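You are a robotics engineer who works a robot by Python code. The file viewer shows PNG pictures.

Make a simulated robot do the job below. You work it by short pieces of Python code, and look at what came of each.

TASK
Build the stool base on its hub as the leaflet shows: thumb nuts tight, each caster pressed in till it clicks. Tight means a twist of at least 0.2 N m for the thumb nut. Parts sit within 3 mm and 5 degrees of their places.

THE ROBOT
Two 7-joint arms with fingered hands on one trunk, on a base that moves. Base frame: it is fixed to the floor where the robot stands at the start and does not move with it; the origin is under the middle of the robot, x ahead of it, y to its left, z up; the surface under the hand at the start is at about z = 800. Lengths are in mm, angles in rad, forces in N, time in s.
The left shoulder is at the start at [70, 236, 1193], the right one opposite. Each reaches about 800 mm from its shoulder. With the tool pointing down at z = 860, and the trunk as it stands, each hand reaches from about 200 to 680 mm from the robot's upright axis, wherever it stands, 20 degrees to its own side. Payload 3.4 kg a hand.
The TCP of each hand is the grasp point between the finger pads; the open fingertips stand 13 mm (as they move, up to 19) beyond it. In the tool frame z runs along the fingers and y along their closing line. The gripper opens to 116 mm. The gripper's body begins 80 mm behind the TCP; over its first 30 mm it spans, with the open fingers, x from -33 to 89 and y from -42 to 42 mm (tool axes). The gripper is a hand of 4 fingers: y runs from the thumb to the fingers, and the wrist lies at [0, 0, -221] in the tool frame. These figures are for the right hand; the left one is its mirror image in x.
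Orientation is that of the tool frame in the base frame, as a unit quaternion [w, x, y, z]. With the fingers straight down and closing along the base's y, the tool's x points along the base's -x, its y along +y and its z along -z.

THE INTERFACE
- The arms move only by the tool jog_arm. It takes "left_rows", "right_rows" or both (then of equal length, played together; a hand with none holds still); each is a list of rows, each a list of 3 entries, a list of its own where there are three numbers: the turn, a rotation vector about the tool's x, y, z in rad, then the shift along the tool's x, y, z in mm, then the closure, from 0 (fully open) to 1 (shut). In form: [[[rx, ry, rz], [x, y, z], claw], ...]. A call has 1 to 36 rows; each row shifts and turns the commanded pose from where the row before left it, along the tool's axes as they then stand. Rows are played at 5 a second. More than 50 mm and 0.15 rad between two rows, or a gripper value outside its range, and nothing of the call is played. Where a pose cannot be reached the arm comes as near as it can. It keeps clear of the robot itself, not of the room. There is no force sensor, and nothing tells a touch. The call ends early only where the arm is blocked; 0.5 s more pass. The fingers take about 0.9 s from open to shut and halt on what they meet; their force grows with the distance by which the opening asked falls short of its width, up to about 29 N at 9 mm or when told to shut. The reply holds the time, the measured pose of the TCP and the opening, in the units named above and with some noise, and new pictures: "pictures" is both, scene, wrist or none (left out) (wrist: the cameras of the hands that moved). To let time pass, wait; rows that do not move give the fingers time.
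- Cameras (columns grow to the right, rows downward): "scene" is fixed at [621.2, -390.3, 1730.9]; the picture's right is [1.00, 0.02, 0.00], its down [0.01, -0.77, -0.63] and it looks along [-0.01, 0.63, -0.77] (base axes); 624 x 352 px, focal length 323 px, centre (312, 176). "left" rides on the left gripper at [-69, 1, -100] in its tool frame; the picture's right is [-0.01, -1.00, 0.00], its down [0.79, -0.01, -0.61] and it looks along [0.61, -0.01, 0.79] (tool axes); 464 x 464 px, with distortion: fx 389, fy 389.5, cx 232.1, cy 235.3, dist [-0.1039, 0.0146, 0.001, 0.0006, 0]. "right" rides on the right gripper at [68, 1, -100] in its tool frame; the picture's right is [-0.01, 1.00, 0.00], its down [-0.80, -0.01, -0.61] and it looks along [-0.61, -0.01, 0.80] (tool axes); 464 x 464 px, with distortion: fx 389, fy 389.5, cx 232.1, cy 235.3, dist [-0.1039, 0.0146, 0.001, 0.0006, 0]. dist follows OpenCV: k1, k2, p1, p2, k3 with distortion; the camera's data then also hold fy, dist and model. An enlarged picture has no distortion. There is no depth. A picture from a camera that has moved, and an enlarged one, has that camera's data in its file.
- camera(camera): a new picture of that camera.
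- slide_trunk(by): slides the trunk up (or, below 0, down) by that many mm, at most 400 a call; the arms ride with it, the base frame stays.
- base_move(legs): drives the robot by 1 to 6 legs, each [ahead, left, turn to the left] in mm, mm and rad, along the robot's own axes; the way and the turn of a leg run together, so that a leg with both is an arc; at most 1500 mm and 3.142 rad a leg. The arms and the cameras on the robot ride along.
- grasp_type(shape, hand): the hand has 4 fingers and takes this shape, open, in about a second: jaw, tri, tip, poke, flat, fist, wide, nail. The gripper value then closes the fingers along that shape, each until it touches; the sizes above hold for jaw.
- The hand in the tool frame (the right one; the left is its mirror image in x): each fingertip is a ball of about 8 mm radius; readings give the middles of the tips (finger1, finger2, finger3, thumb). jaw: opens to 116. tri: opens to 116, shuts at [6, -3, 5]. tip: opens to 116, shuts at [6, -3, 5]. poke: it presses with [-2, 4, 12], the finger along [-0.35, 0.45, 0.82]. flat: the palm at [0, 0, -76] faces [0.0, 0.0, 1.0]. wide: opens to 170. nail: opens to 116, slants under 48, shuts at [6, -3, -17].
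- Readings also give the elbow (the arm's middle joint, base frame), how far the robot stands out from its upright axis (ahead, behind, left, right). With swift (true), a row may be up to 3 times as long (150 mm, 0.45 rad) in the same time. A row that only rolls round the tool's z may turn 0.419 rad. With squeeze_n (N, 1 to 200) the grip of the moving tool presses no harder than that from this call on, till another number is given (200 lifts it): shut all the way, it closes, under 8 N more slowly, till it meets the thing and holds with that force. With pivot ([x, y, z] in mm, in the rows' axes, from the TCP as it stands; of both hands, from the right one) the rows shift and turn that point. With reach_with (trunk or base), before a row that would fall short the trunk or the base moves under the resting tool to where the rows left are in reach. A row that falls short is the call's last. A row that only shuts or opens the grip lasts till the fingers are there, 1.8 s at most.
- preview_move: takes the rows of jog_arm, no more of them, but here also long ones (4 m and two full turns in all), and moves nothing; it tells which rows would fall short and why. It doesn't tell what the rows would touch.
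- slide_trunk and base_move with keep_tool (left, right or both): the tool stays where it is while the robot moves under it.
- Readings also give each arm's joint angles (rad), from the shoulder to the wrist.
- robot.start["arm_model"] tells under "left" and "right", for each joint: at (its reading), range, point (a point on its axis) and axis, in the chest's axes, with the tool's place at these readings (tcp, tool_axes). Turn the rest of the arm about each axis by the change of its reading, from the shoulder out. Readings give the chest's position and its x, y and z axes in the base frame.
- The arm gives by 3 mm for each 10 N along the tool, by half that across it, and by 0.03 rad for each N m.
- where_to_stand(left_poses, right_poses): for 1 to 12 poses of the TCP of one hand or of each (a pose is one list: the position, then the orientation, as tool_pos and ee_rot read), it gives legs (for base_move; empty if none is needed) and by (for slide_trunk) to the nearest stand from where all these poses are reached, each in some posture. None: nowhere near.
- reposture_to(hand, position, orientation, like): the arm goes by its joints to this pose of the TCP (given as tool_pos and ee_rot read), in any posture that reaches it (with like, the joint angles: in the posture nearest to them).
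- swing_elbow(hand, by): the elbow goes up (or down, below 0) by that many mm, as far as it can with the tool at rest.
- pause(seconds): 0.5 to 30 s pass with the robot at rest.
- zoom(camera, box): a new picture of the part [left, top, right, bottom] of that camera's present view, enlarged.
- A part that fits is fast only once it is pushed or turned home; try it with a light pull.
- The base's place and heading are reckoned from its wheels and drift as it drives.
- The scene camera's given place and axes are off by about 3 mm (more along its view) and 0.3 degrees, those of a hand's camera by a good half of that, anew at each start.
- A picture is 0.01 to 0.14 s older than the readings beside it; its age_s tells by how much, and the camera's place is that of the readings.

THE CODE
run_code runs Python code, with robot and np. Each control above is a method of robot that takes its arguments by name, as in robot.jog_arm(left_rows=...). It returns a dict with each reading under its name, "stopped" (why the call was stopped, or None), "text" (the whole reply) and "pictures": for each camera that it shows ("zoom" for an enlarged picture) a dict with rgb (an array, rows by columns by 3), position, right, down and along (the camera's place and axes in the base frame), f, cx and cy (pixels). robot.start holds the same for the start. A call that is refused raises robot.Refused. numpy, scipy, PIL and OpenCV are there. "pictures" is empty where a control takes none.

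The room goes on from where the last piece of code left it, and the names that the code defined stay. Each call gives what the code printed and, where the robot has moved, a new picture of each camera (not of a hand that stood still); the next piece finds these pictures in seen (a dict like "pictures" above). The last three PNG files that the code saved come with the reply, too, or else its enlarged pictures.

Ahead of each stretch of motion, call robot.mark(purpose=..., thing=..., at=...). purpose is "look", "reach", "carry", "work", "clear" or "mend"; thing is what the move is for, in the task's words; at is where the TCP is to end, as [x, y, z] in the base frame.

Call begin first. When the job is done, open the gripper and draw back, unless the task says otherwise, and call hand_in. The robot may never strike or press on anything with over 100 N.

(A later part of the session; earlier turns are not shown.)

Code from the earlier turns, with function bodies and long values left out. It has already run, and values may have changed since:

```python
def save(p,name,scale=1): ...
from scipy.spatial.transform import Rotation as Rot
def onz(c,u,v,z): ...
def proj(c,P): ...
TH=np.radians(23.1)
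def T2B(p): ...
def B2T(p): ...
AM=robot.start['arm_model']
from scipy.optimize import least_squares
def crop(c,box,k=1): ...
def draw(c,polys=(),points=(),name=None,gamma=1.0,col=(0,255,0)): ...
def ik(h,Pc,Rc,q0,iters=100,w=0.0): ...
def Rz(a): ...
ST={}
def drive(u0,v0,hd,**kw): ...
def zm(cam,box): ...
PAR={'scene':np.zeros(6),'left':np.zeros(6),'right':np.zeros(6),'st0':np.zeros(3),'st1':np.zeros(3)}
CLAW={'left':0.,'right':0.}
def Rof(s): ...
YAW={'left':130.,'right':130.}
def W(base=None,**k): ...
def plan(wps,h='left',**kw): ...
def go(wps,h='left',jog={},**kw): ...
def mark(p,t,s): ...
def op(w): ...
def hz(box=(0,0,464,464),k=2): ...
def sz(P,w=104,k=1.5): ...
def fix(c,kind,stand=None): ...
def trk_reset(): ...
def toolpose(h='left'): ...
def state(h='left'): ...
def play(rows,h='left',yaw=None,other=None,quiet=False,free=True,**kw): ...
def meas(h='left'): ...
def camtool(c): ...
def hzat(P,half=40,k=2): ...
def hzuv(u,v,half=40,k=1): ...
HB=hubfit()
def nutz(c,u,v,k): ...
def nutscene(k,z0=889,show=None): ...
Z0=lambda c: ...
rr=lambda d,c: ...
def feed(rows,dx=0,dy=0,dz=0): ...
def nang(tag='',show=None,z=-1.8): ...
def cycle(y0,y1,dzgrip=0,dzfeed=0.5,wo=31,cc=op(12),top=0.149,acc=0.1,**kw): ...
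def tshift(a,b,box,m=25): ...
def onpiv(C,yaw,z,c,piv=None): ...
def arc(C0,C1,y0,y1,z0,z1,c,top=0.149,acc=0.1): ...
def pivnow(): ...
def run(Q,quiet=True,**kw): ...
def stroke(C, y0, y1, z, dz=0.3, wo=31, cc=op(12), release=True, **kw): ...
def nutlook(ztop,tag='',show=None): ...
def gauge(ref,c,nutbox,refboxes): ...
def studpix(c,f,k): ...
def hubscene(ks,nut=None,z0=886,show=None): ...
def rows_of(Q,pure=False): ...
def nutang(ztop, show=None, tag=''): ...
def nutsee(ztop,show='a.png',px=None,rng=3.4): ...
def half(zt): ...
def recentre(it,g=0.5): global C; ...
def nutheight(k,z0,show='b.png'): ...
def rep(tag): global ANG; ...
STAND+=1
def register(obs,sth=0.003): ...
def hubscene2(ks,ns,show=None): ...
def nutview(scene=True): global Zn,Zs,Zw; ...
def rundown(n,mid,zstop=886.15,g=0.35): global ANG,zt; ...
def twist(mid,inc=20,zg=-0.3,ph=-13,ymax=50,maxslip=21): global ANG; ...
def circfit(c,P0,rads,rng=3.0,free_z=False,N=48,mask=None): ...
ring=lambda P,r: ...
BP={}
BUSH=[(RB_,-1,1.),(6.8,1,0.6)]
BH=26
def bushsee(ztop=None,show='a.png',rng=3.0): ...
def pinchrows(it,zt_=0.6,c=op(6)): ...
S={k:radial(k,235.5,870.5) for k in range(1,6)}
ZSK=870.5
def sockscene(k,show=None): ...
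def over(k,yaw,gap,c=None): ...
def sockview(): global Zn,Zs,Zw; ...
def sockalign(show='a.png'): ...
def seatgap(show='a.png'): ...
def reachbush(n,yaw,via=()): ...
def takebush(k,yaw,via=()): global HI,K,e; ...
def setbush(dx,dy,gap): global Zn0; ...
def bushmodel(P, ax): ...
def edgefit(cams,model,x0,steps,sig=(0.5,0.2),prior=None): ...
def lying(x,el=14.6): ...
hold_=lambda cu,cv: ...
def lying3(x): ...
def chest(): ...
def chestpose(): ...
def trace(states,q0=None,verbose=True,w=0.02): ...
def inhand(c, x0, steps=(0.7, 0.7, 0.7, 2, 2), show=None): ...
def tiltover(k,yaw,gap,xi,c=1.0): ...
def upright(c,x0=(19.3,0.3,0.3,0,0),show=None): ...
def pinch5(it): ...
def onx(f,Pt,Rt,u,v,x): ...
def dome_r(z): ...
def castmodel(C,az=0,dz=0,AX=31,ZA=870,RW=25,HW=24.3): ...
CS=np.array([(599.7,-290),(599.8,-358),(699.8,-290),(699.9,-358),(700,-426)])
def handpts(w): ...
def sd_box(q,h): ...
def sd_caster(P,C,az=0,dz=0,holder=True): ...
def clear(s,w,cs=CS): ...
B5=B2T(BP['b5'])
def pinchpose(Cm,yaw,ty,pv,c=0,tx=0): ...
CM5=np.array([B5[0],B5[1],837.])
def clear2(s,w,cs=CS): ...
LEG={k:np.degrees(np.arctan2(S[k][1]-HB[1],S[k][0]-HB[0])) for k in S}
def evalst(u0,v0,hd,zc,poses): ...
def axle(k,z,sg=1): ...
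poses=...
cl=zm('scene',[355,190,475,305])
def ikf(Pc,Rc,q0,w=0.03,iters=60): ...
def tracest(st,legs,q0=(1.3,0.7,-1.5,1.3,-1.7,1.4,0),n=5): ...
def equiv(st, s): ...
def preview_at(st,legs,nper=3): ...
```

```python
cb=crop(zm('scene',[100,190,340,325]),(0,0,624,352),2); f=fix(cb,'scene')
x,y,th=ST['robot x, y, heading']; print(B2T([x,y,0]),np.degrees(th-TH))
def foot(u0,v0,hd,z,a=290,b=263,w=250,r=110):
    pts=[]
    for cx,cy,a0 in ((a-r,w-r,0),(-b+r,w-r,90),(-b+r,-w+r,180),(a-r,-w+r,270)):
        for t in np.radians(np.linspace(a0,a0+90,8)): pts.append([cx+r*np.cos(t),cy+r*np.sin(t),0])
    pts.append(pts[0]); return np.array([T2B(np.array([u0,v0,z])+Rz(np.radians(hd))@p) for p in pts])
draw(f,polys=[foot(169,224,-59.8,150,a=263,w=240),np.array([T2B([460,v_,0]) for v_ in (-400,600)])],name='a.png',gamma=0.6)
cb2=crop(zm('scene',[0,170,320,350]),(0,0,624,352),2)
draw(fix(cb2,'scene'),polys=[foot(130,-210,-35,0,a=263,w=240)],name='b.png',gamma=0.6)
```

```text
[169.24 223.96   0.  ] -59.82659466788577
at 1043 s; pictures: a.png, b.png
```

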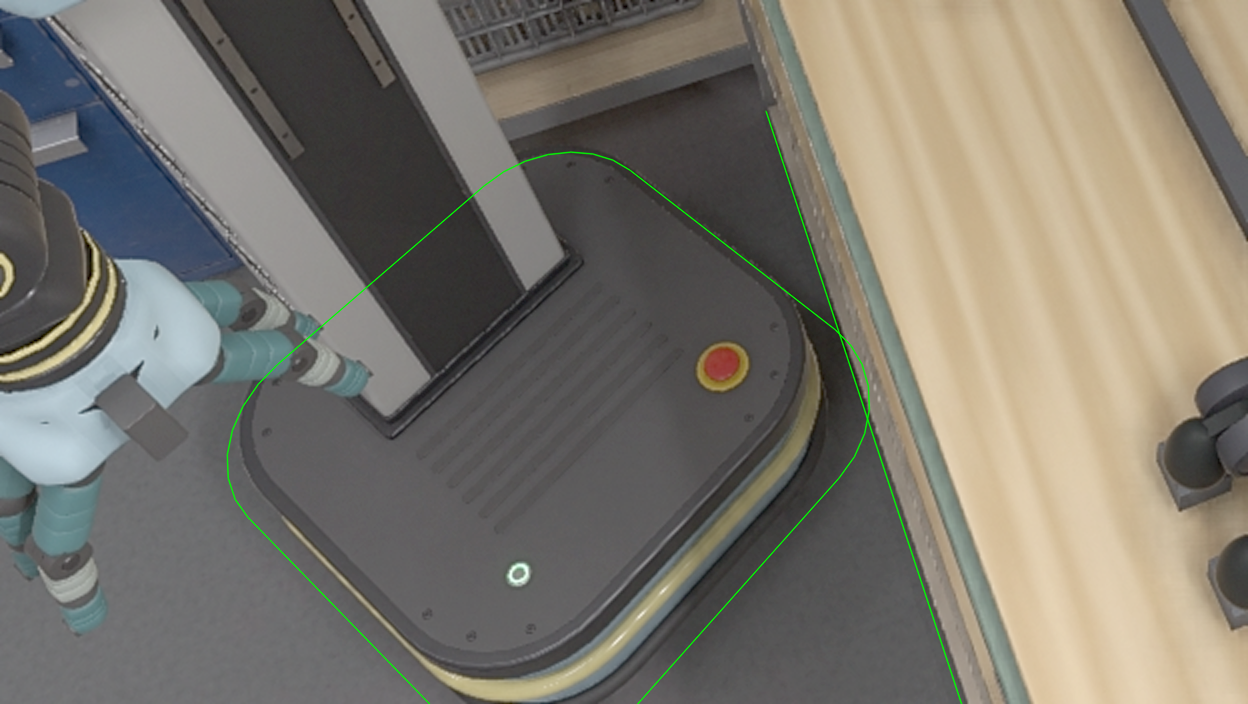

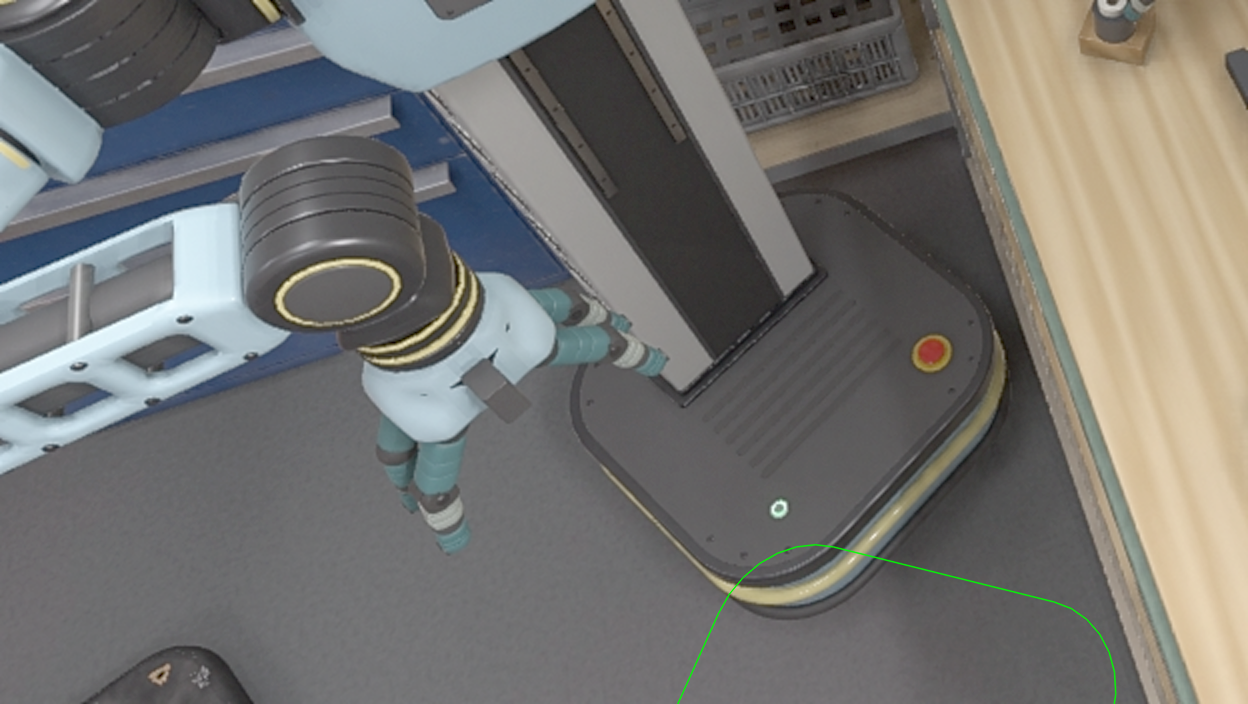

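```python
print('right tcp',B2T(meas('right')[0]),'elbow',B2T(ST['right_elbow']), B2T(meas('right')[1][:,2]))
cr=crop(zm('right',[0,0,464,464]),(0,0,464,464),2); fr=fix(cr,'right')
draw(fr,polys=[foot(137,-213,-35,0,a=220,w=238)],name='a.png',gamma=0.7)
for u,v in ((0,0),(927,0),(0,860),(927,860),(464,0),(464,860)): print((u,v),B2T(onz(fr,u,v,0)).round())
print([k for k in robot.start['pictures']])
save(robot.start['pictures']['right'],'b.png',2)
f0=robot.start['pictures']['right']
for u,v in ((0,0),(463,0),(0,430),(463,430)): print((u,v),B2T(onz(f0,u,v,0)).round())
```

```text
right tcp [ 153.81 -182.38 1010.2 ] elbow [-151.17 -185.68 1199.7 ] [-0. -0. -1.]
(0, 0) [-368. -485.    0.]
(927, 0) [677. 105.   0.]
(0, 860) [  -14. -3010.     0.]
(927, 860) [ 2650. -1508.     0.]
(464, 0) [ 155. -190.    0.]
(464, 860) [ 1319. -2259.     0.]
['scene', 'right', 'left']
(0, 0) [ 207. -740.    0.]
(463, 0) [724. 439.   0.]
(0, 430) [ 2125. -2629.     0.]
(463, 430) [3402.  305.    0.]
at 1043 s; pictures: a.png, b.png
```

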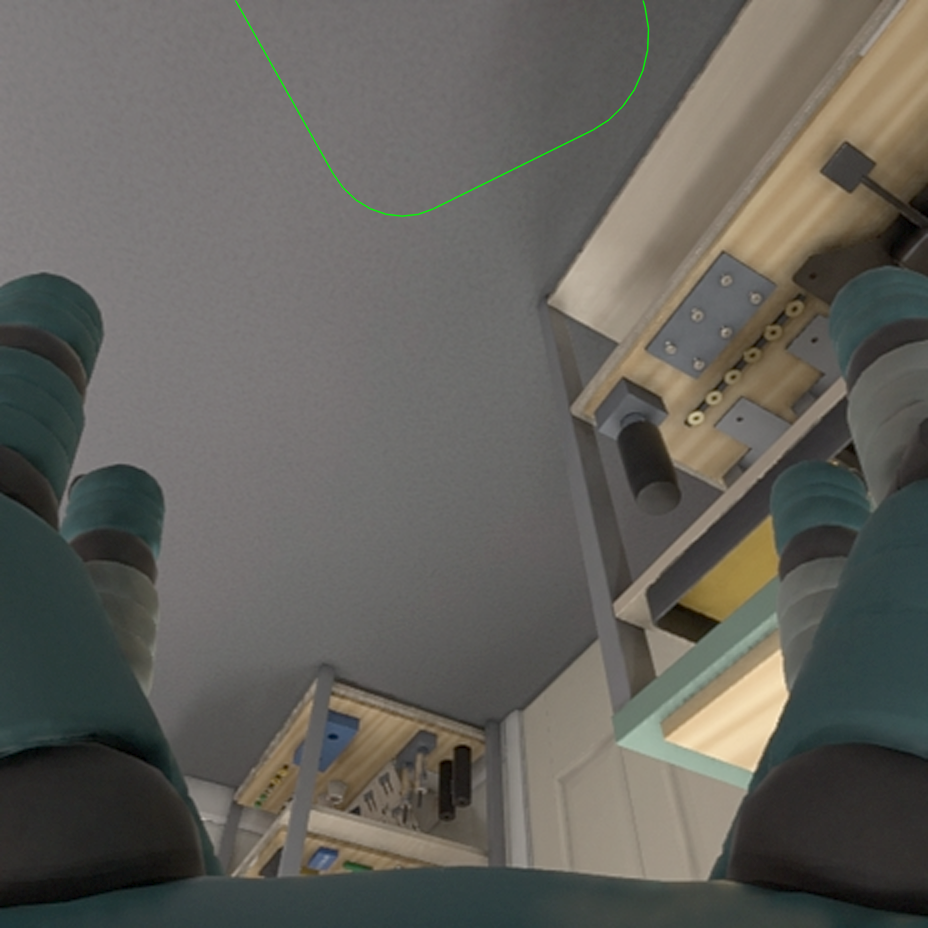

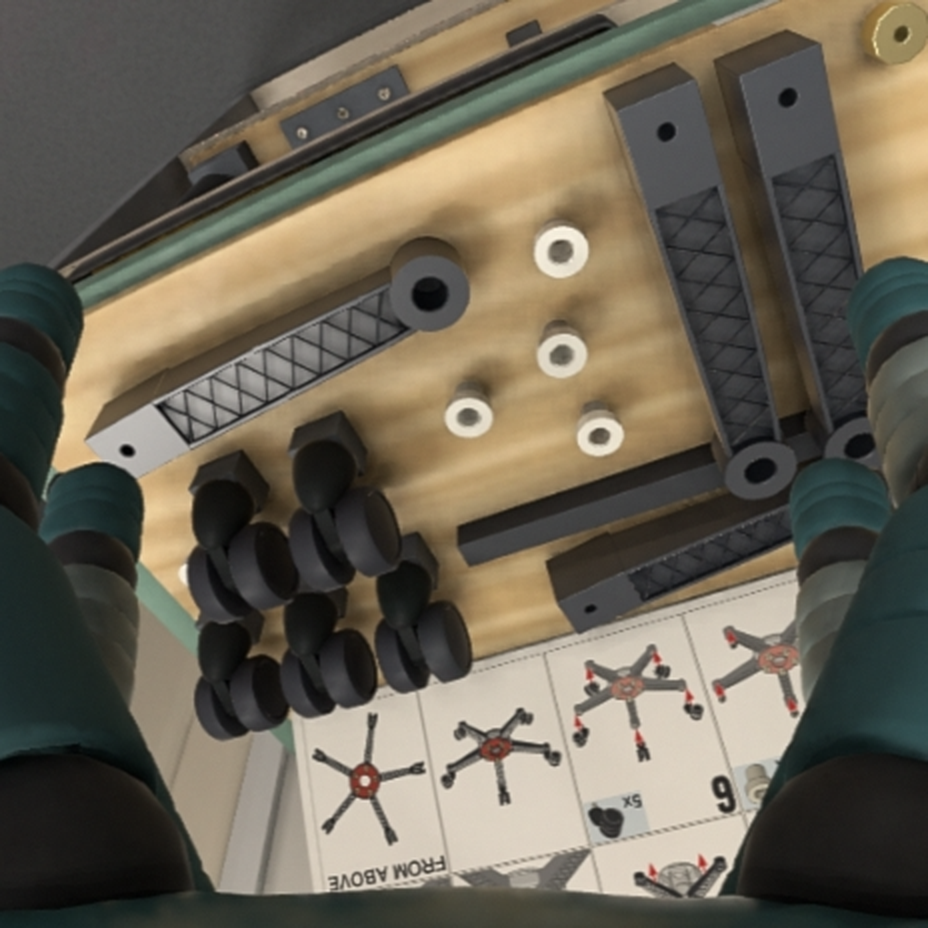

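```python
g=pinchpose(CM5,90,-12,(19.3,0.3),tx=-5)
for nm,d in (('vert',np.array([0,0,1.])),('tool',-B2T(Rof(g)[:,2])),('back',np.array([0,-0.3,1.]))):
    print(nm,[clear2(np.r_[g[:3]+d*h,g[3:]],31)[0] for h in (0,3,6,10,15,20,30,40,50,60)])
A1=(137,-213,-35,1194)
tracest(A1,[('b5',g),('via',[650,-250,950,120,-5,-12,0]),('via',[660,100,950,170,-5,-12,0]),('via',[590,290,940,200,-5,-12,0]),('S4b',[535,372,905,210,-5,-12,0]),('via',[620,220,960,240,0,0,0]),('via',[680,-100,960,260,0,0,0]),('cE',[731,-426,878,270,0,0,0]),('via',[680,-100,970,265,0,0,0]),('via',[620,220,970,258,0,0,0]),('S4',W(axle(4,945),yaw=252)),('S4low',W(axle(4,915),yaw=252)),('via',[620,220,970,258,0,0,0]),('via',[680,-100,970,265,0,0,0]),('cD',[731,-358,878,270,0,0,0]),('via',[680,-150,970,290,0,0,0]),('S3',W(axle(3,945),yaw=324)),('S3low',W(axle(3,915),yaw=324))])
```

```text
vert [5.7, 7.3, 8.8, 9.9, 11.3, 12.5, 14.1, 16.0, 17.6, 19.5]
tool [5.7, 7.2, 8.7, 9.7, 9.3, 9.2, 9.0, 8.2, 7.8, 7.8]
back [5.7, 7.2, 7.7, 8.3, 9.1, 10.2, 13.0, 16.5, 21.5, 27.8]
  b5      yaw   90 margin 0.62 err 0 [ 1.32  0.6  -1.65  1.52 -1.86  1.14 -1.56] [ 593.  -86. 1134.]
  via     yaw  120 margin 0.37 err 0 [ 1.35  1.25 -1.43  2.14 -1.83  1.4  -1.11] [ 562.   81. 1175.]
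  via     yaw  170 margin 0.19 err 0 [ 1.01  2.27 -1.39  2.16 -1.59  1.   -1.17] [ 352.  200. 1281.]
  via     yaw  200 margin 0.08 err 0 [ 0.19  2.46 -1.58  1.86 -0.35  0.4  -1.91] [ 406.  121. 1386.]
  S4b     yaw  210 margin 0.14 err 0 [-0.16  2.23 -1.77  1.63  0.76  0.51 -2.76] [ 474.  122. 1339.]
  via     yaw  240 margin 0.16 err 0 [ 0.95  2.34 -1.46  1.79 -1.21  1.15 -0.51] [ 338.  196. 1296.]
  via     yaw  260 margin 0.28 err 0 [ 0.47  1.59 -0.52  2.02 -1.58  1.52  0.88] [ 505.  149. 1197.]
  cE      yaw  270 margin 0.46 err 0 [ 1.43  0.3  -1.66  0.8  -1.57  1.38  1.12] [ 575. -170. 1156.]
  via     yaw  265 margin 0.45 err 0 [ 0.91  1.58 -0.93  2.02 -1.57  1.55  0.97] [ 505.  149. 1196.]
  via     yaw  258 margin 0.22 err 0 [ 1.06  2.34 -1.46  1.79 -1.27  1.25 -0.18] [ 329.  201. 1280.]
  S4      yaw  252 margin 0.11 err 0 [-0.26  2.19 -1.9   1.47  0.67  0.93 -1.94] [ 485.  120. 1330.]
  S4low   yaw  252 margin 0.39 err 0 [-0.25  2.13 -1.88  1.45  0.69  0.87 -1.94] [ 485.  130. 1314.]
  via     yaw  258 margin 0.14 err 0 [ 1.03  2.35 -1.46  1.79 -1.25  1.22 -0.19] [ 331.  199. 1286.]
  via     yaw  265 margin 0.27 err 0 [ 0.47  1.59 -0.49  2.02 -1.56  1.54  0.97] [ 505.  149. 1199.]
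  cD      yaw  270 margin 0.44 err 0 [ 1.43  0.6  -1.65  1.18 -1.61  1.38  1.2 ] [ 597.  -91. 1159.]
  via     yaw  290 margin 0.42 err 0 [ 1.38  1.42 -1.37  1.98 -1.59  1.59  1.52] [ 536.  118. 1187.]
  S3      yaw  324 margin 0.23 err 0 [ 1.07  2.34 -1.43  2.27 -1.45  1.18  1.49] [ 331.  202. 1279.]
  S3low   yaw  324 margin 0.24 err 0 [ 0.91  2.29 -1.45  2.25 -1.46  1.01  1.51] [ 353.  195. 1296.]
at 1043 s; pictures: none, as the robot has not moved
```

```python
A1=(165,-275,-20,1194)
tracest(A1,[('b5',g),('via',[650,-250,950,120,-5,-12,0]),('via',[660,100,950,170,-5,-12,0]),('via',[590,290,940,200,-5,-12,0]),('S4b',[535,372,905,210,-5,-12,0]),('via',[620,220,960,240,0,0,0]),('via',[680,-100,960,260,0,0,0]),('cE',[731,-426,878,270,0,0,0]),('via',[680,-100,970,265,0,0,0]),('via',[620,220,970,258,0,0,0]),('S4',W(axle(4,945),yaw=252)),('S4low',W(axle(4,915),yaw=252)),('via',[620,220,970,258,0,0,0]),('via',[680,-100,970,265,0,0,0]),('cD',[731,-358,878,270,0,0,0]),('via',[680,-150,970,290,0,0,0]),('S3',W(axle(3,945),yaw=324)),('S3low',W(axle(3,915),yaw=324))])
# sweep of the base outline and the hands on the arc
x,y,th=ST['robot x, y, heading']; b0=B2T([x,y,0])[:2]; h0=np.degrees(th-TH); dth=np.radians(A1[2]-h0)
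d=Rz(-np.radians(h0)-dth/2)[:2,:2]@(np.array(A1[:2])-b0)/np.sinc(dth/2/np.pi); print(d)
relL=Rz(-np.radians(h0))[:2,:2]@(state()[:2]-b0); relR=Rz(-np.radians(h0))[:2,:2]@(B2T(meas('right')[0])[:2]-b0)
for t in np.linspace(0,1,9):
    b=b0+Rz(np.radians(h0)+dth*t/2)[:2,:2]@d*t*np.sinc(dth*t/2/np.pi); hd=h0+np.degrees(dth)*t; R2=Rz(np.radians(hd))[:2,:2]
    print(b.round(),round(hd),'max u',round(max(B2T(p)[0] for p in foot(b[0],b[1],hd,0,a=220,w=238))),'L',(b+R2@relL).round(),'R',(b+R2@relR).round())
```

```text
b5      yaw   90 margin 0.56 err 0 [ 1.34  0.41 -1.69  1.53 -1.85  1.14 -1.62] [ 576.  -88. 1133.]
  via     yaw  120 margin 0.40 err 0 [ 1.49  1.05 -1.58  2.11 -1.8   1.36 -1.19] [ 536.   76. 1182.]
  via     yaw  170 margin 0.26 err 0 [ 0.71  2.04 -1.05  2.06 -1.54  0.99 -1.25] [ 344.  181. 1280.]
  via     yaw  200 margin 0.35 err 0 [ 0.83  2.22 -1.42  1.74 -1.33  0.87 -1.34] [ 293.  178. 1294.]
  S4b     yaw  210 margin 0.34 err 0 [ 0.42  2.18 -1.54  1.5  -0.73  0.58 -1.71] [ 340.  167. 1316.]
  via     yaw  240 margin 0.37 err 0 [ 0.65  2.09 -1.13  1.66 -1.17  1.16 -0.58] [ 339.  178. 1291.]
  via     yaw  260 margin 0.44 err 0 [ 1.4   1.33 -1.42  1.95 -1.61  1.57  0.79] [ 484.  133. 1183.]
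  cE      yaw  270 margin 0.47 err 0 [ 1.44  0.07 -1.7   0.78 -1.56  1.38  1.06] [ 561. -179. 1156.]
  via     yaw  265 margin 0.44 err 0 [ 1.52  1.33 -1.53  1.95 -1.58  1.57  0.88] [ 484.  133. 1192.]
  via     yaw  258 margin 0.43 err 0 [ 0.7   2.09 -1.13  1.67 -1.19  1.21 -0.26] [ 334.  179. 1289.]
  S4      yaw  252 margin 0.34 err 0 [ 0.44  2.2  -1.57  1.32 -0.55  0.96 -1.2 ] [ 334.  165. 1321.]
  S4low   yaw  252 margin 0.37 err 0 [ 0.34  2.14 -1.59  1.31 -0.43  0.88 -1.26] [ 353.  167. 1310.]
  via     yaw  258 margin 0.36 err 0 [ 0.68  2.09 -1.12  1.67 -1.18  1.2  -0.26] [ 335.  178. 1292.]
  via     yaw  265 margin 0.41 err 0 [ 1.45  1.33 -1.45  1.95 -1.59  1.59  0.88] [ 484.  133. 1187.]
  cD      yaw  270 margin 0.49 err 0 [ 1.46  0.37 -1.7   1.15 -1.6   1.37  1.14] [ 580. -100. 1161.]
  via     yaw  290 margin 0.47 err 0 [ 1.63  1.18 -1.66  1.92 -1.55  1.54  1.44] [ 513.  105. 1201.]
  S3      yaw  324 margin 0.33 err 0 [ 0.76  2.11 -1.12  2.17 -1.39  1.14  1.41] [ 325.  180. 1288.]
  S3low   yaw  324 margin 0.35 err 0 [ 0.72  2.06 -1.17  2.15 -1.45  1.06  1.43] [ 338.  181. 1281.]
[ 323.37 -393.3 ]
[169. 224.] -60 max u 445 L [622. 114.] R [ 154. -182.]
[150. 163.] -55 max u 427 L [611.  93.] R [ 170. -243.]
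[135. 101.] -50 max u 414 L [601.  71.] R [ 190. -301.]
[127.  38.] -45 max u 404 L [593.  49.] R [ 216. -358.]
[123. -25.] -40 max u 400 L [587.  26.] R [ 247. -412.]
[126. -89.] -35 max u 399 L [583.   2.] R [ 283. -464.]
[ 133. -152.] -30 max u 402 L [581. -22.] R [ 322. -512.]
[ 146. -214.] -25 max u 410 L [581. -46.] R [ 366. -556.]
[ 165. -275.] -20 max u 422 L [584. -69.] R [ 413. -597.]
at 1043 s; pictures: none, as the robot has not moved
```

```python
s=state(); mark('clear','bushing',W(s,z=945))
go([W(s,dz=25),W(s,z=945,dv=-15)],vmax=25,blend=12,acc=9)
mark('reach','bushing',g)
r=drive(*A1[:3]); STAND+=1; PAR['st%d'%STAND]=PAR['st%d'%(STAND-1)].copy(); YAW['left']+=40; trk_reset()
print(r['text'][:600]); print(state(),B2T(chestpose()[0]))
c=hz(k=2); f=fix(c,'left'); draw(f,polys=sum([castmodel(C,AX=31.3,ZA=866,RW=24.6,HW=24)[:4] for C in CS],[])+[ring(BP['b5'],12.5)],name='a.png',gamma=0.6); Zreg=c
```

```text
t 1044.6 rows 5 cmd [622.39  99.1  944.96 205.03   0.03  -0.06] meas-cmd [ 0.22  1.8  -0.36  0.05  0.02 -0.05] grip 32.2 
   q [ 1.34  1.62 -1.45  2.35 -1.64  1.49  0.65] elbowT [ 659.  402. 1193.] chest 1193.3
base [ 169.98 -269.28    0.  ] -20.063323685806637 None
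t: 1047.9
left_tool_pos: [575.9, 165.6, 944.4]
left_ee_rot: [0.001, -0.697, 0.717, 0.0]
left_grip_width: 32.2
left_shape: tip
left_fingertips: [[-19.1, 23.6, 5.0], [19.0, 24.5, 3.4], [19.2, -24.7, 4.1], [-19.9, -24.2, 4.7]]
left_joint angles: [1.344, 1.614, -1.449, 2.347, -1.642, 1.487, 0.653]
left_elbow: [320.4, 334.4, 1194.9]
right_tool_pos: [617.0, -379.7, 1009.6]
right_ee_rot: [-0.002, -0.027, 1.0, -0.001]
right_grip_width: 115.9
right_shape: jaw
right_fingertips: [[19.0, 66.1, 4.9], [-18.7, 66.3, 4.6], [-19.3, -66.7, 4.9], [18.7, -66.0, 5.0]]
right_joint angles: [1.59, 1.206, -1.447, 2.34
[594.91 -71.22 945.4  245.3    0.08  -0.08   0.72] [ 170.49 -269.49 1193.4 ]
at 1048 s; pictures: scene, right, left, a.png
```

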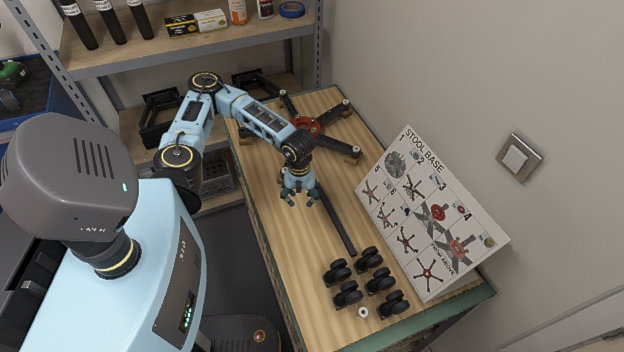

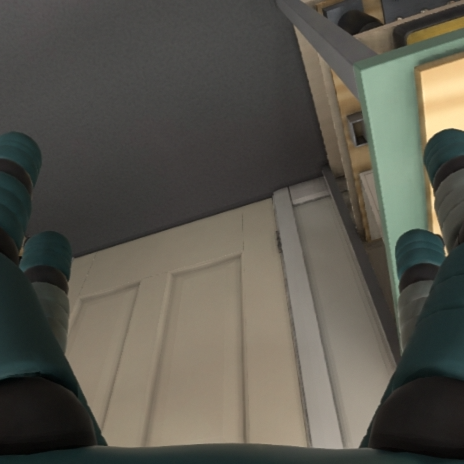

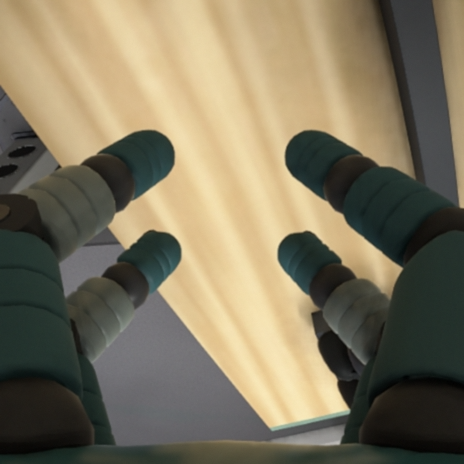

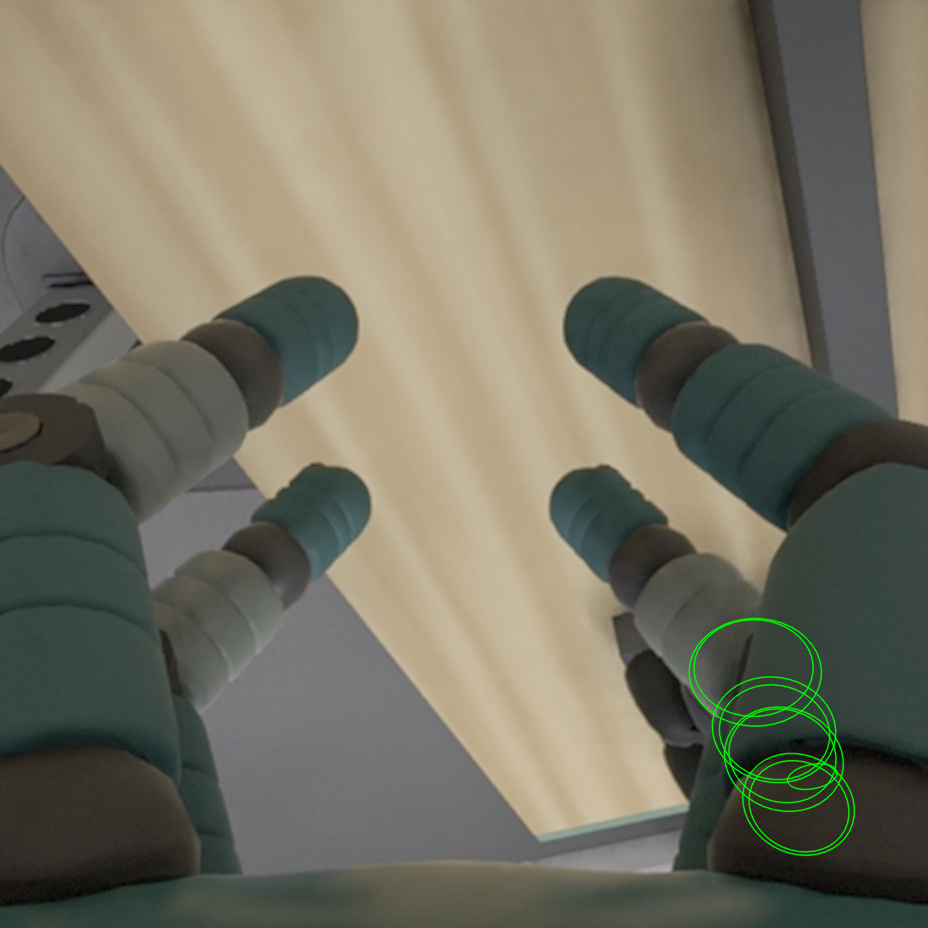

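```python
g=pinchpose(CM5,90,-12,(19.3,0.3),tx=-5,c=op(31)); print(g); s=state()
go([W(g,z=940,dv=10,dyaw=12),W(g,dz=42)],vmax=30,blend=20,acc=8)
c=hz(k=2); f=fix(c,'left'); Zreg=c
Zb=hzat(BP['b5'],45,1); fb=fix(Zb,'left'); Pb=circfit(fb,BP['b5'],BUSH,rng=7.5); Pb2=circfit(fb,Pb,BUSH,rng=0.75,free_z=True); print(B2T(Pb),B2T(Pb2),B5)
draw(f,polys=sum([castmodel(C,AX=31.3,ZA=866,RW=24.6,HW=24) for C in CS[[1,3,4]]],[])+[ring(BP['b5'],12.5)],name='a.png',gamma=0.6)
draw(fb,polys=[ring(Pb,12.5),ring(Pb,6.8)],name='b.png',gamma=0.6)
cs=sz(T2B([655,-420,870]),w=80,k=2); save(cs,'c.png')
```

```text
[ 642.58 -426.76  845.16   90.     -5.    -12.      0.73]
t 1053.2 rows 22 cmd [ 641.27 -426.14  886.35   89.82   -5.06  -11.88] meas-cmd [-0.25  0.68 -0.05 -0.14 -0.04  0.08] grip 30.7 
   q [ 1.35  0.41 -1.58  1.6  -1.86  1.27 -1.59] elbowT [ 582.  -77. 1136.] chest 1194.5
[ 638.75 -407.54  841.  ] [ 638.73 -407.63  841.21] [ 643.6  -408.77  841.  ]
at 1053 s; pictures: scene, left, a.png, b.png, c.png
```

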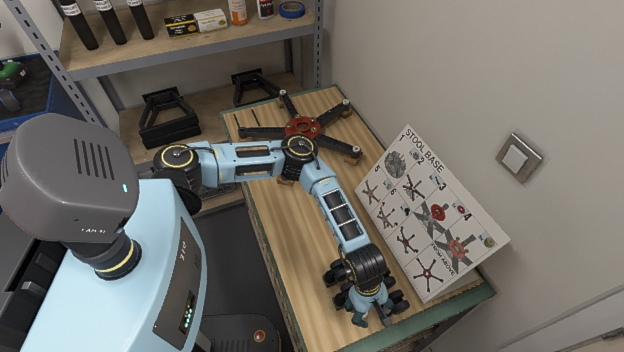

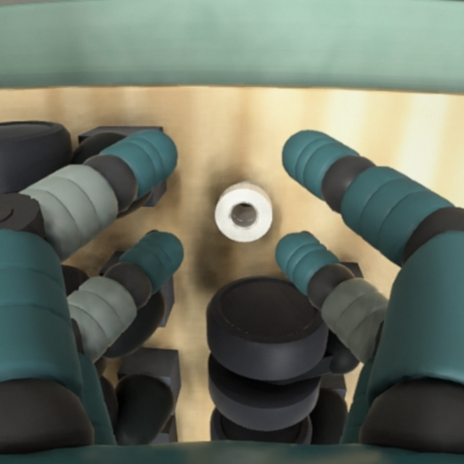

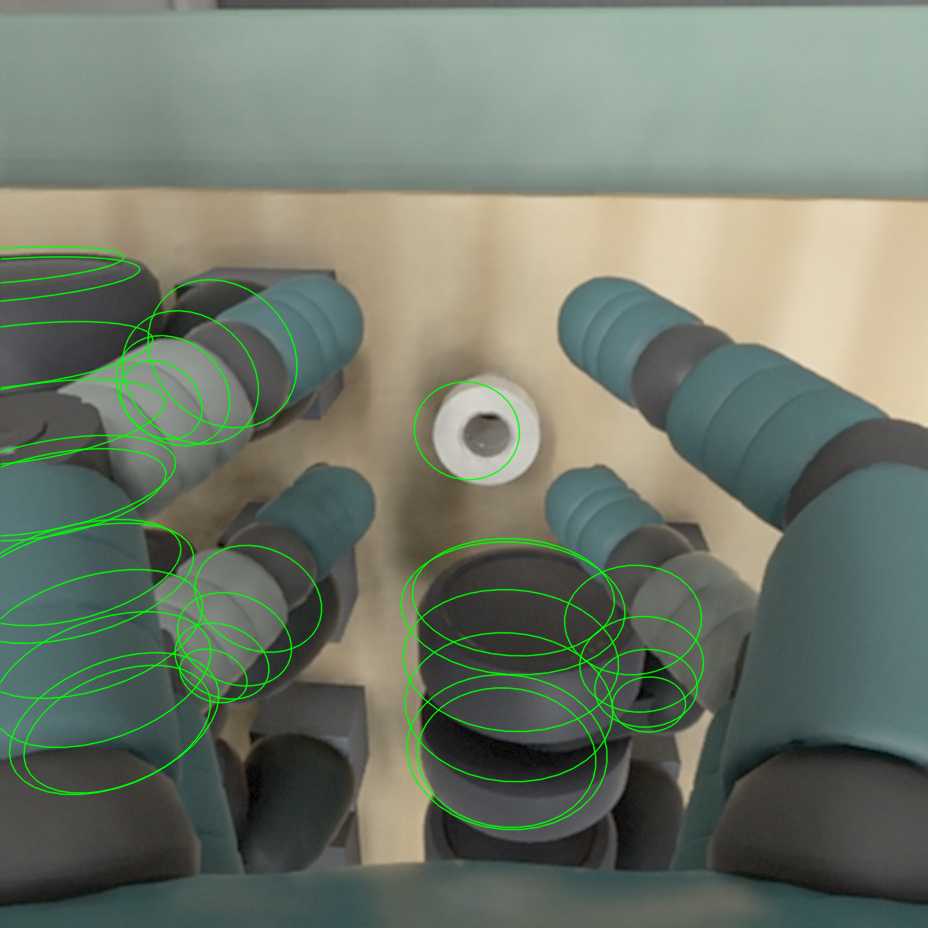

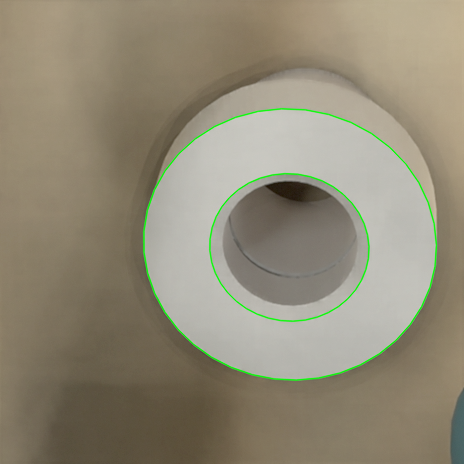

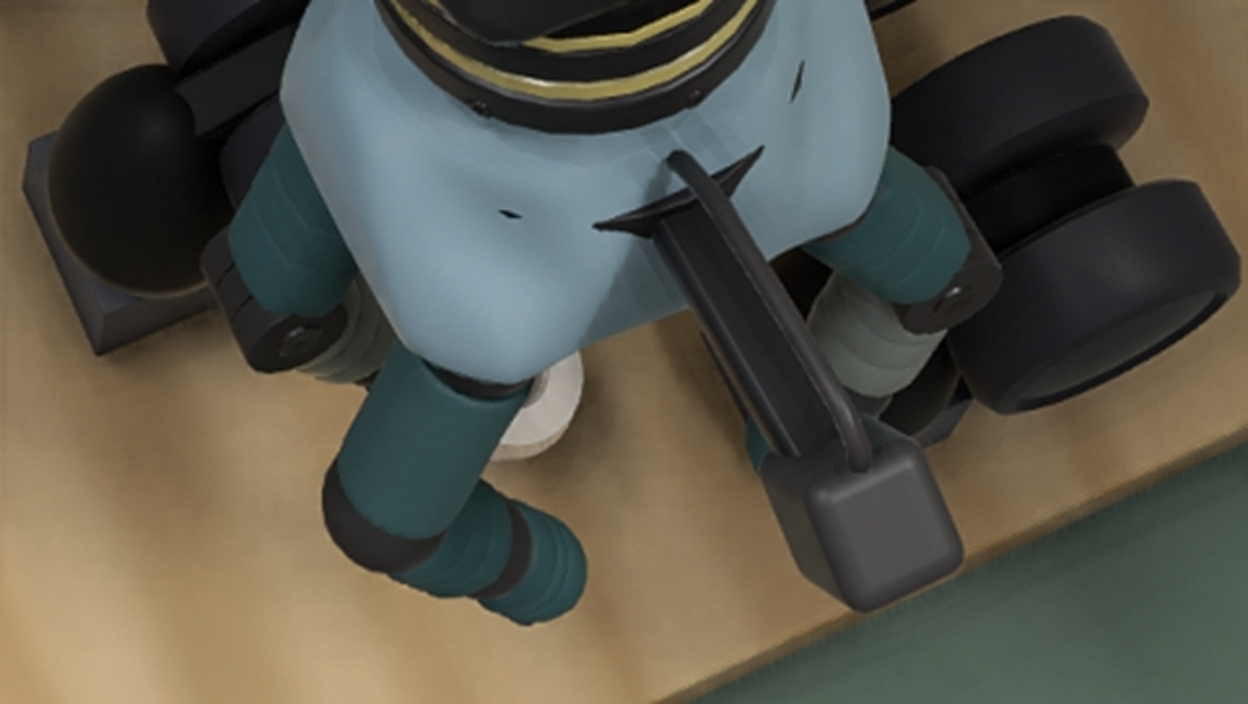

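```python
OBS=[(Zb,BP['b5'],*proj(fb,Pb))]; register(OBS); print(state())
s=state(); go([W(g,dz=28),W(g,dz=8),g],vmax=12,blend=5,acc=6)
def upright2(c,x0,show=None):
    # in-hand pose: face centre in tool axes, and the lean (deg) from the true vertical at the given tool tilt
    f=fix(c,'left'); Pt,Rt=camtool(c); a0=Rof([0,0,0,0,TILT[0],TILT[1]]).T@[0,0,1.]
    def pa(x):
        a=a0+np.array([np.radians(x[3]),np.radians(x[4]),0]); return np.array(x[:3]),a/np.linalg.norm(a)
    def M(x):
        p,a=pa(x); return bushmodel(Pt+Rt@p,Rt@a)
    x=edgefit([f],M,x0,[0.7,0.7,0.7,1.5,1.5],sig=(0.6,0.3,0.1))
    if show: draw(f,polys=M(x),name=show,gamma=0.7)
    p,a=pa(x); print('face',x[:3].round(2),'mid',(p-4*a).round(2),'lean',x[3:].round(1)); return x,p,a
TILT=(-5,-12)
c=hzuv(230,250,55,2); f=fix(c,'left'); Pt,Rt=camtool(c); Pb=circfit(f,BP['b5'],BUSH,rng=3,free_z=True)
xi,p,a=upright2(c,np.r_[Rt.T@(Pb-Pt),0,0],show='a.png')
cs=sz(T2B([655,-420,870]),w=80,k=2); save(cs,'c.png')
```

```text
reg [ 4.05 -1.11] 0.06118805088978383 resid [0.04]
[ 645.84 -426.67  886.3    89.74   -5.1   -11.8     0.73]
t 1054.6 rows 5 cmd [ 643.23 -427.13  845.8    90.21   -4.89  -12.14] meas-cmd [ 0.68 -0.24  0.6   0.19  0.11 -0.14] grip 30.7 
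   q [ 1.28  0.39 -1.62  1.55 -1.92  1.2  -1.59] elbowT [ 581.  -82. 1119.] chest 1194.6
face [19.34  0.33  1.74] mid [20.18 -0.    5.63] lean [-0.2 -0.2]
at 1055 s; pictures: scene, left, a.png, c.png
```

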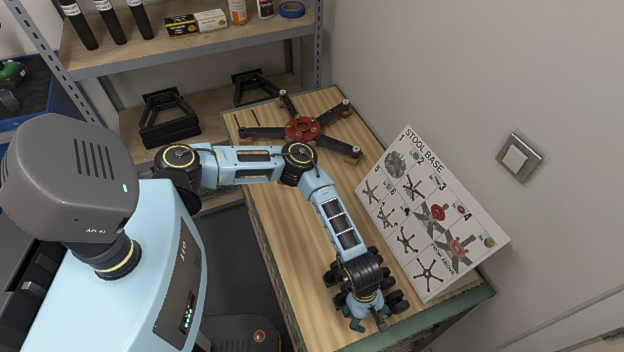

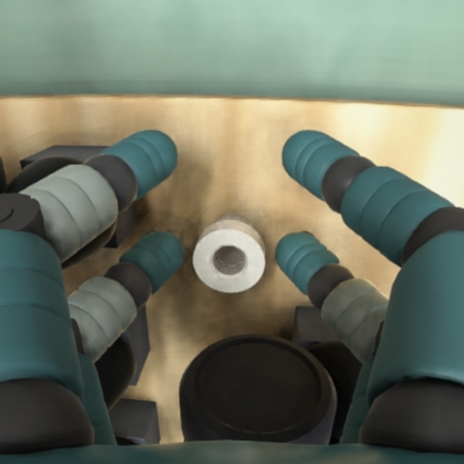

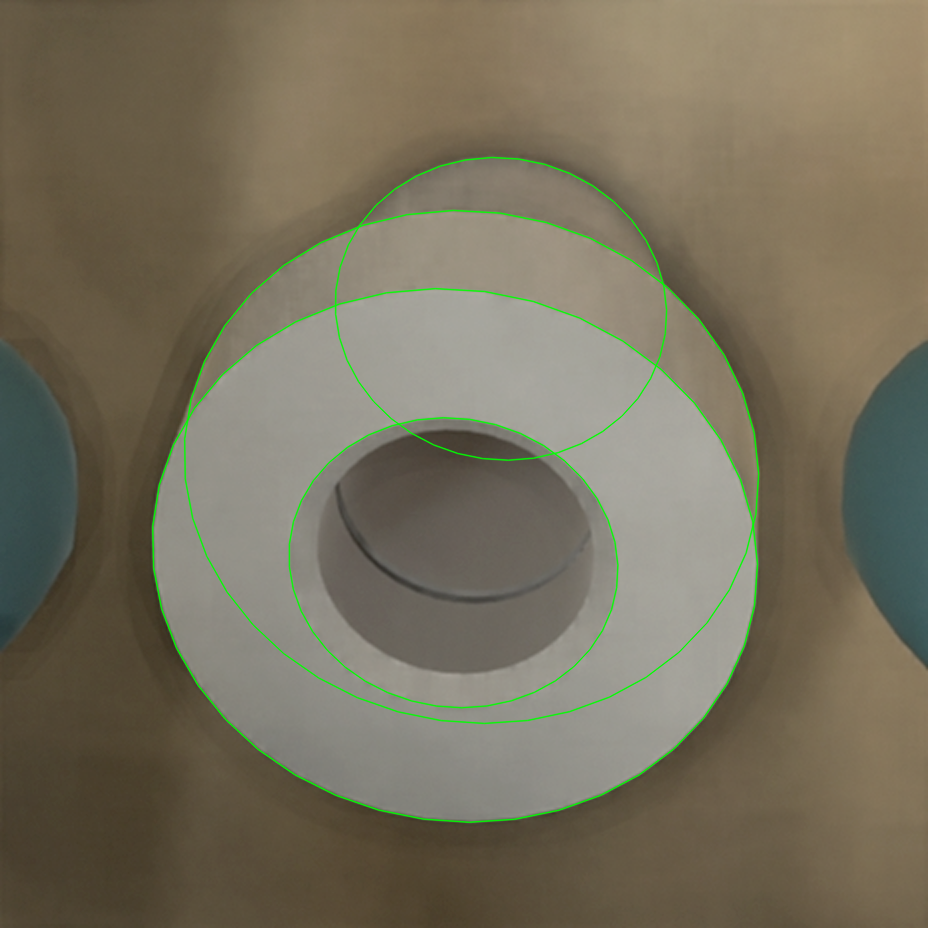

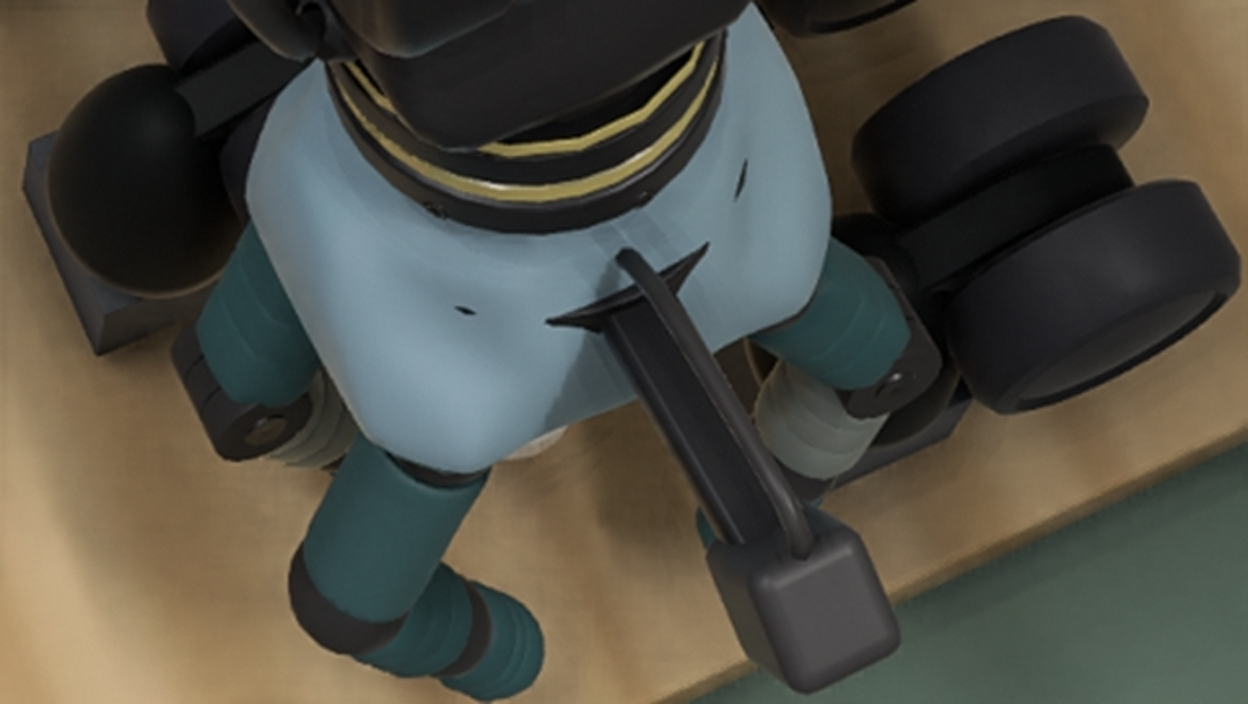

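```python
play([[[0,0,0],[0.8,-0.1,1.2],CLAW['left']],Z0(CLAW['left']),Z0(1.0)],squeeze_n=5,quiet=True)
print(ST['left_fingertips'])
xi,p,a=upright2(hzuv(230,250,55,2),[18.6,0.4,0.3,0,0],show='a.png')
```

```text
[[-19.3, 6.6, 4.7], [19.0, 18.4, 3.4], [18.8, -18.5, 3.6], [-19.1, -4.4, 5.3]]
face [18.35  0.68 -0.68] mid [19.17  0.46  3.23] lean [ 0.1 -1.8]
at 1057 s; pictures: scene, left, a.png
```

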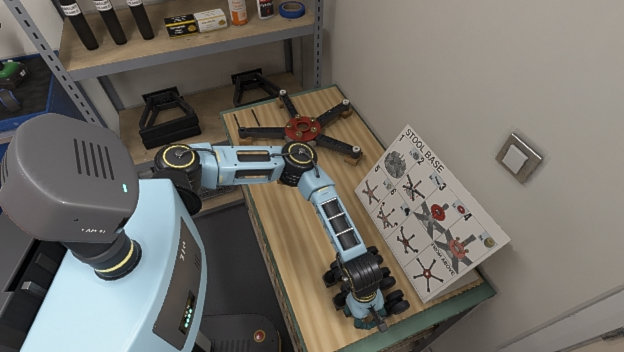

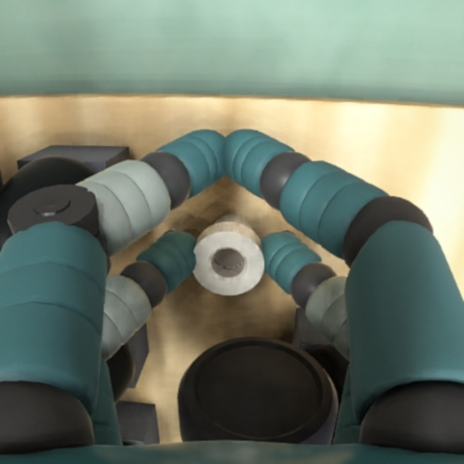

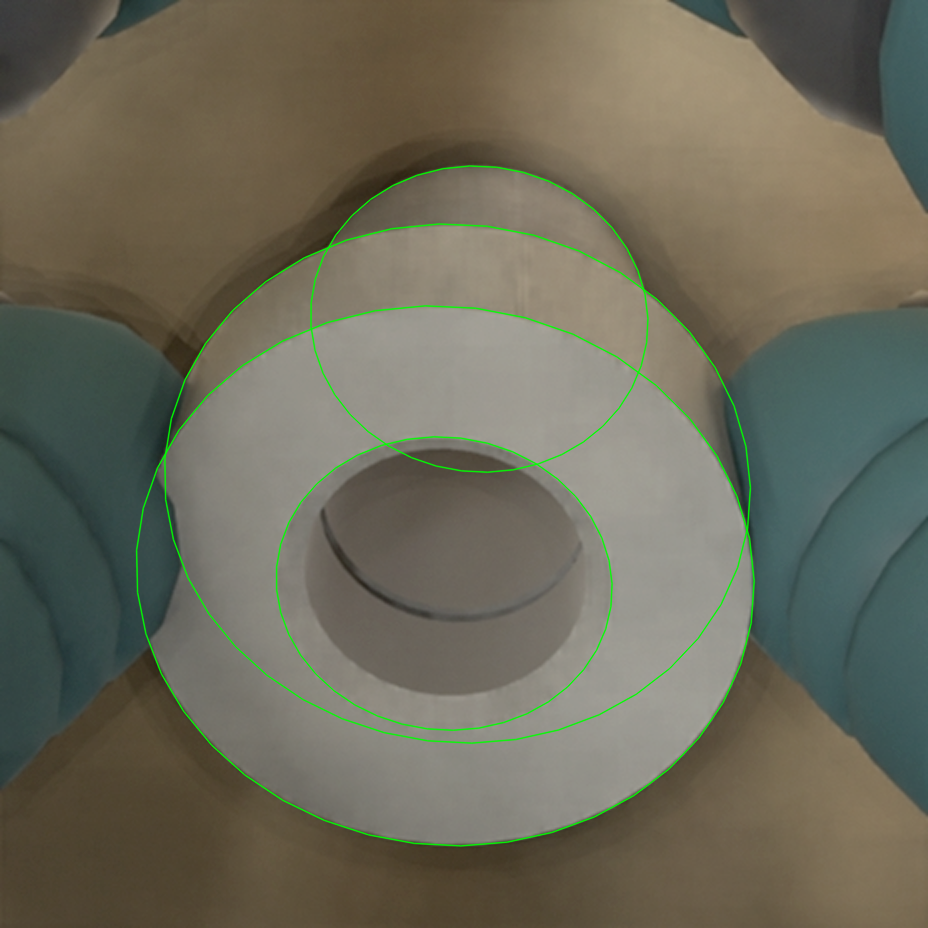

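```python
def overs(Cs,yaw,ztop,p,a,c=1.0):
    # tool state that puts the in-hand point p at (Cs, ztop) with the in-hand axis a upright
    r_=least_squares(lambda x:(Rof([0,0,0,yaw,x[0],x[1]])@a)[:2],[0,0]); s=np.array([0,0,0,yaw,r_.x[0],r_.x[1],c])
    s[:3]=np.array([Cs[0],Cs[1],ztop])-B2T(Rof(s)@p); return s
K=4; s1=overs(S[4],205,ZSK+8+BH,p,a); print(s1); s=state(); mark('carry','bushing',W(s1,dz=-18))
wps=[W(s,dz=30),W(s,z=945,dyaw=6),W(s1,u=660,v=-200,z=950,yaw=125),W(s1,u=650,v=120,z=948,yaw=170),W(s1,z=935,du=12,dv=-20,dyaw=-3),s1]
rows,Q=plan(wps,vmax=40,blend=25,acc=8); Q=np.array(Q); print(len(rows)); print(Q[:9,:4].round()); trace(list(Q[5::5])+[Q[-1]],w=0.0)
go(wps,vmax=40,blend=25,acc=8)
print(ST['left_fingertips'])
Zn=hzuv(230,235,75,2); xi,p,a=upright2(Zn,xi); f=fix(Zn,'left'); Pt,Rt=camtool(Zn)
Ps=circfit(f,T2B(S[K]),[(19.25,0,1.),(9.1,0,1.)],rng=7.5,N=72); E=Pt+Rt@(p-26*a); print(B2T(Ps),'d',B2T(Ps-E),'axis',B2T(Rt@a))
draw(f,polys=[ring(Ps,19.25),ring(Ps,9.1)]+bushmodel(Pt+Rt@p,Rt@a),name='a.png',gamma=0.7)
Zs=sz(T2B(S[K]+[0,0,18]),k=2,w=45); draw(fix(Zs,'scene'),name='b.png',gamma=0.7)
```

```text
[535.32 375.02 907.56 205.    -3.21 -11.87   1.  ]
28
[[ 643. -427.  845.   90.]
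 [ 643. -427.  852.   90.]
 [ 643. -427.  868.   90.]
 [ 643. -427.  891.   92.]
 [ 643. -427.  922.   94.]
 [ 645. -402.  946.   99.]
 [ 648. -364.  946.  104.]
 [ 651. -325.  947.  109.]
 [ 654. -286.  948.  114.]]
[ 645. -402.  946.   99.   -5.  -12.] q [ 1.43  0.52 -1.51  1.75 -1.81  1.39 -1.41] err 0.0 elbow [ 591.  -56. 1161.] wrist [ 620. -359. 1161.]
[ 659. -209.  950.  124.   -3.  -12.] q [ 1.39  1.18 -1.47  2.16 -1.79  1.37 -1.22] err 0.0 elbow [ 522.  109. 1175.] wrist [ 623. -178. 1166.]
[654. -16. 949. 151.  -3. -12.] q [ 1.35  1.8  -1.48  2.26 -1.73  1.26 -1.25] err 0.0 elbow [ 380.  193. 1206.] wrist [ 609.   -4. 1165.]
[627. 173. 945. 177.  -3. -12.] q [ 1.34  2.16 -1.56  2.02 -1.63  1.16 -1.39] err 0.0 elbow [ 284.  196. 1225.] wrist [ 581.  163. 1161.]
[552. 343. 935. 200.  -3. -12.] q [ 1.36  2.3  -1.67  1.62 -1.51  1.1  -1.55] err 0.0 elbow [ 247.  189. 1226.] wrist [ 514.  316. 1151.]
[535. 375. 908. 205.  -3. -12.] q [ 1.4   2.27 -1.78  1.5  -1.49  1.04 -1.57] err 0.0 elbow [ 252.  191. 1216.] wrist [ 499.  345. 1124.]
t 1063.7 rows 28 cmd [536.35 375.22 907.22 204.91  -3.18 -11.84] meas-cmd [ 0.02  0.1   0.08 -0.16  0.09  0.05] grip 3.1 
   q [ 1.45  2.29 -1.77  1.53 -1.54  1.08 -1.55] elbowT [ 244.  194. 1205.] chest 1191.4
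[[-19.3, 6.6, 4.7], [19.0, 18.4, 3.4], [19.7, -17.3, 3.4], [-18.8, -4.2, 3.9]]
face [18.15  0.63 -0.67] mid [18.95  0.46  3.25] lean [ 0.6 -2.6]
[522.17 366.33 870.5 ] d [ 2.53 -0.95 -5.73] axis [-0.   -0.01  1.  ]
at 1064 s; pictures: scene, left, a.png, b.png
```

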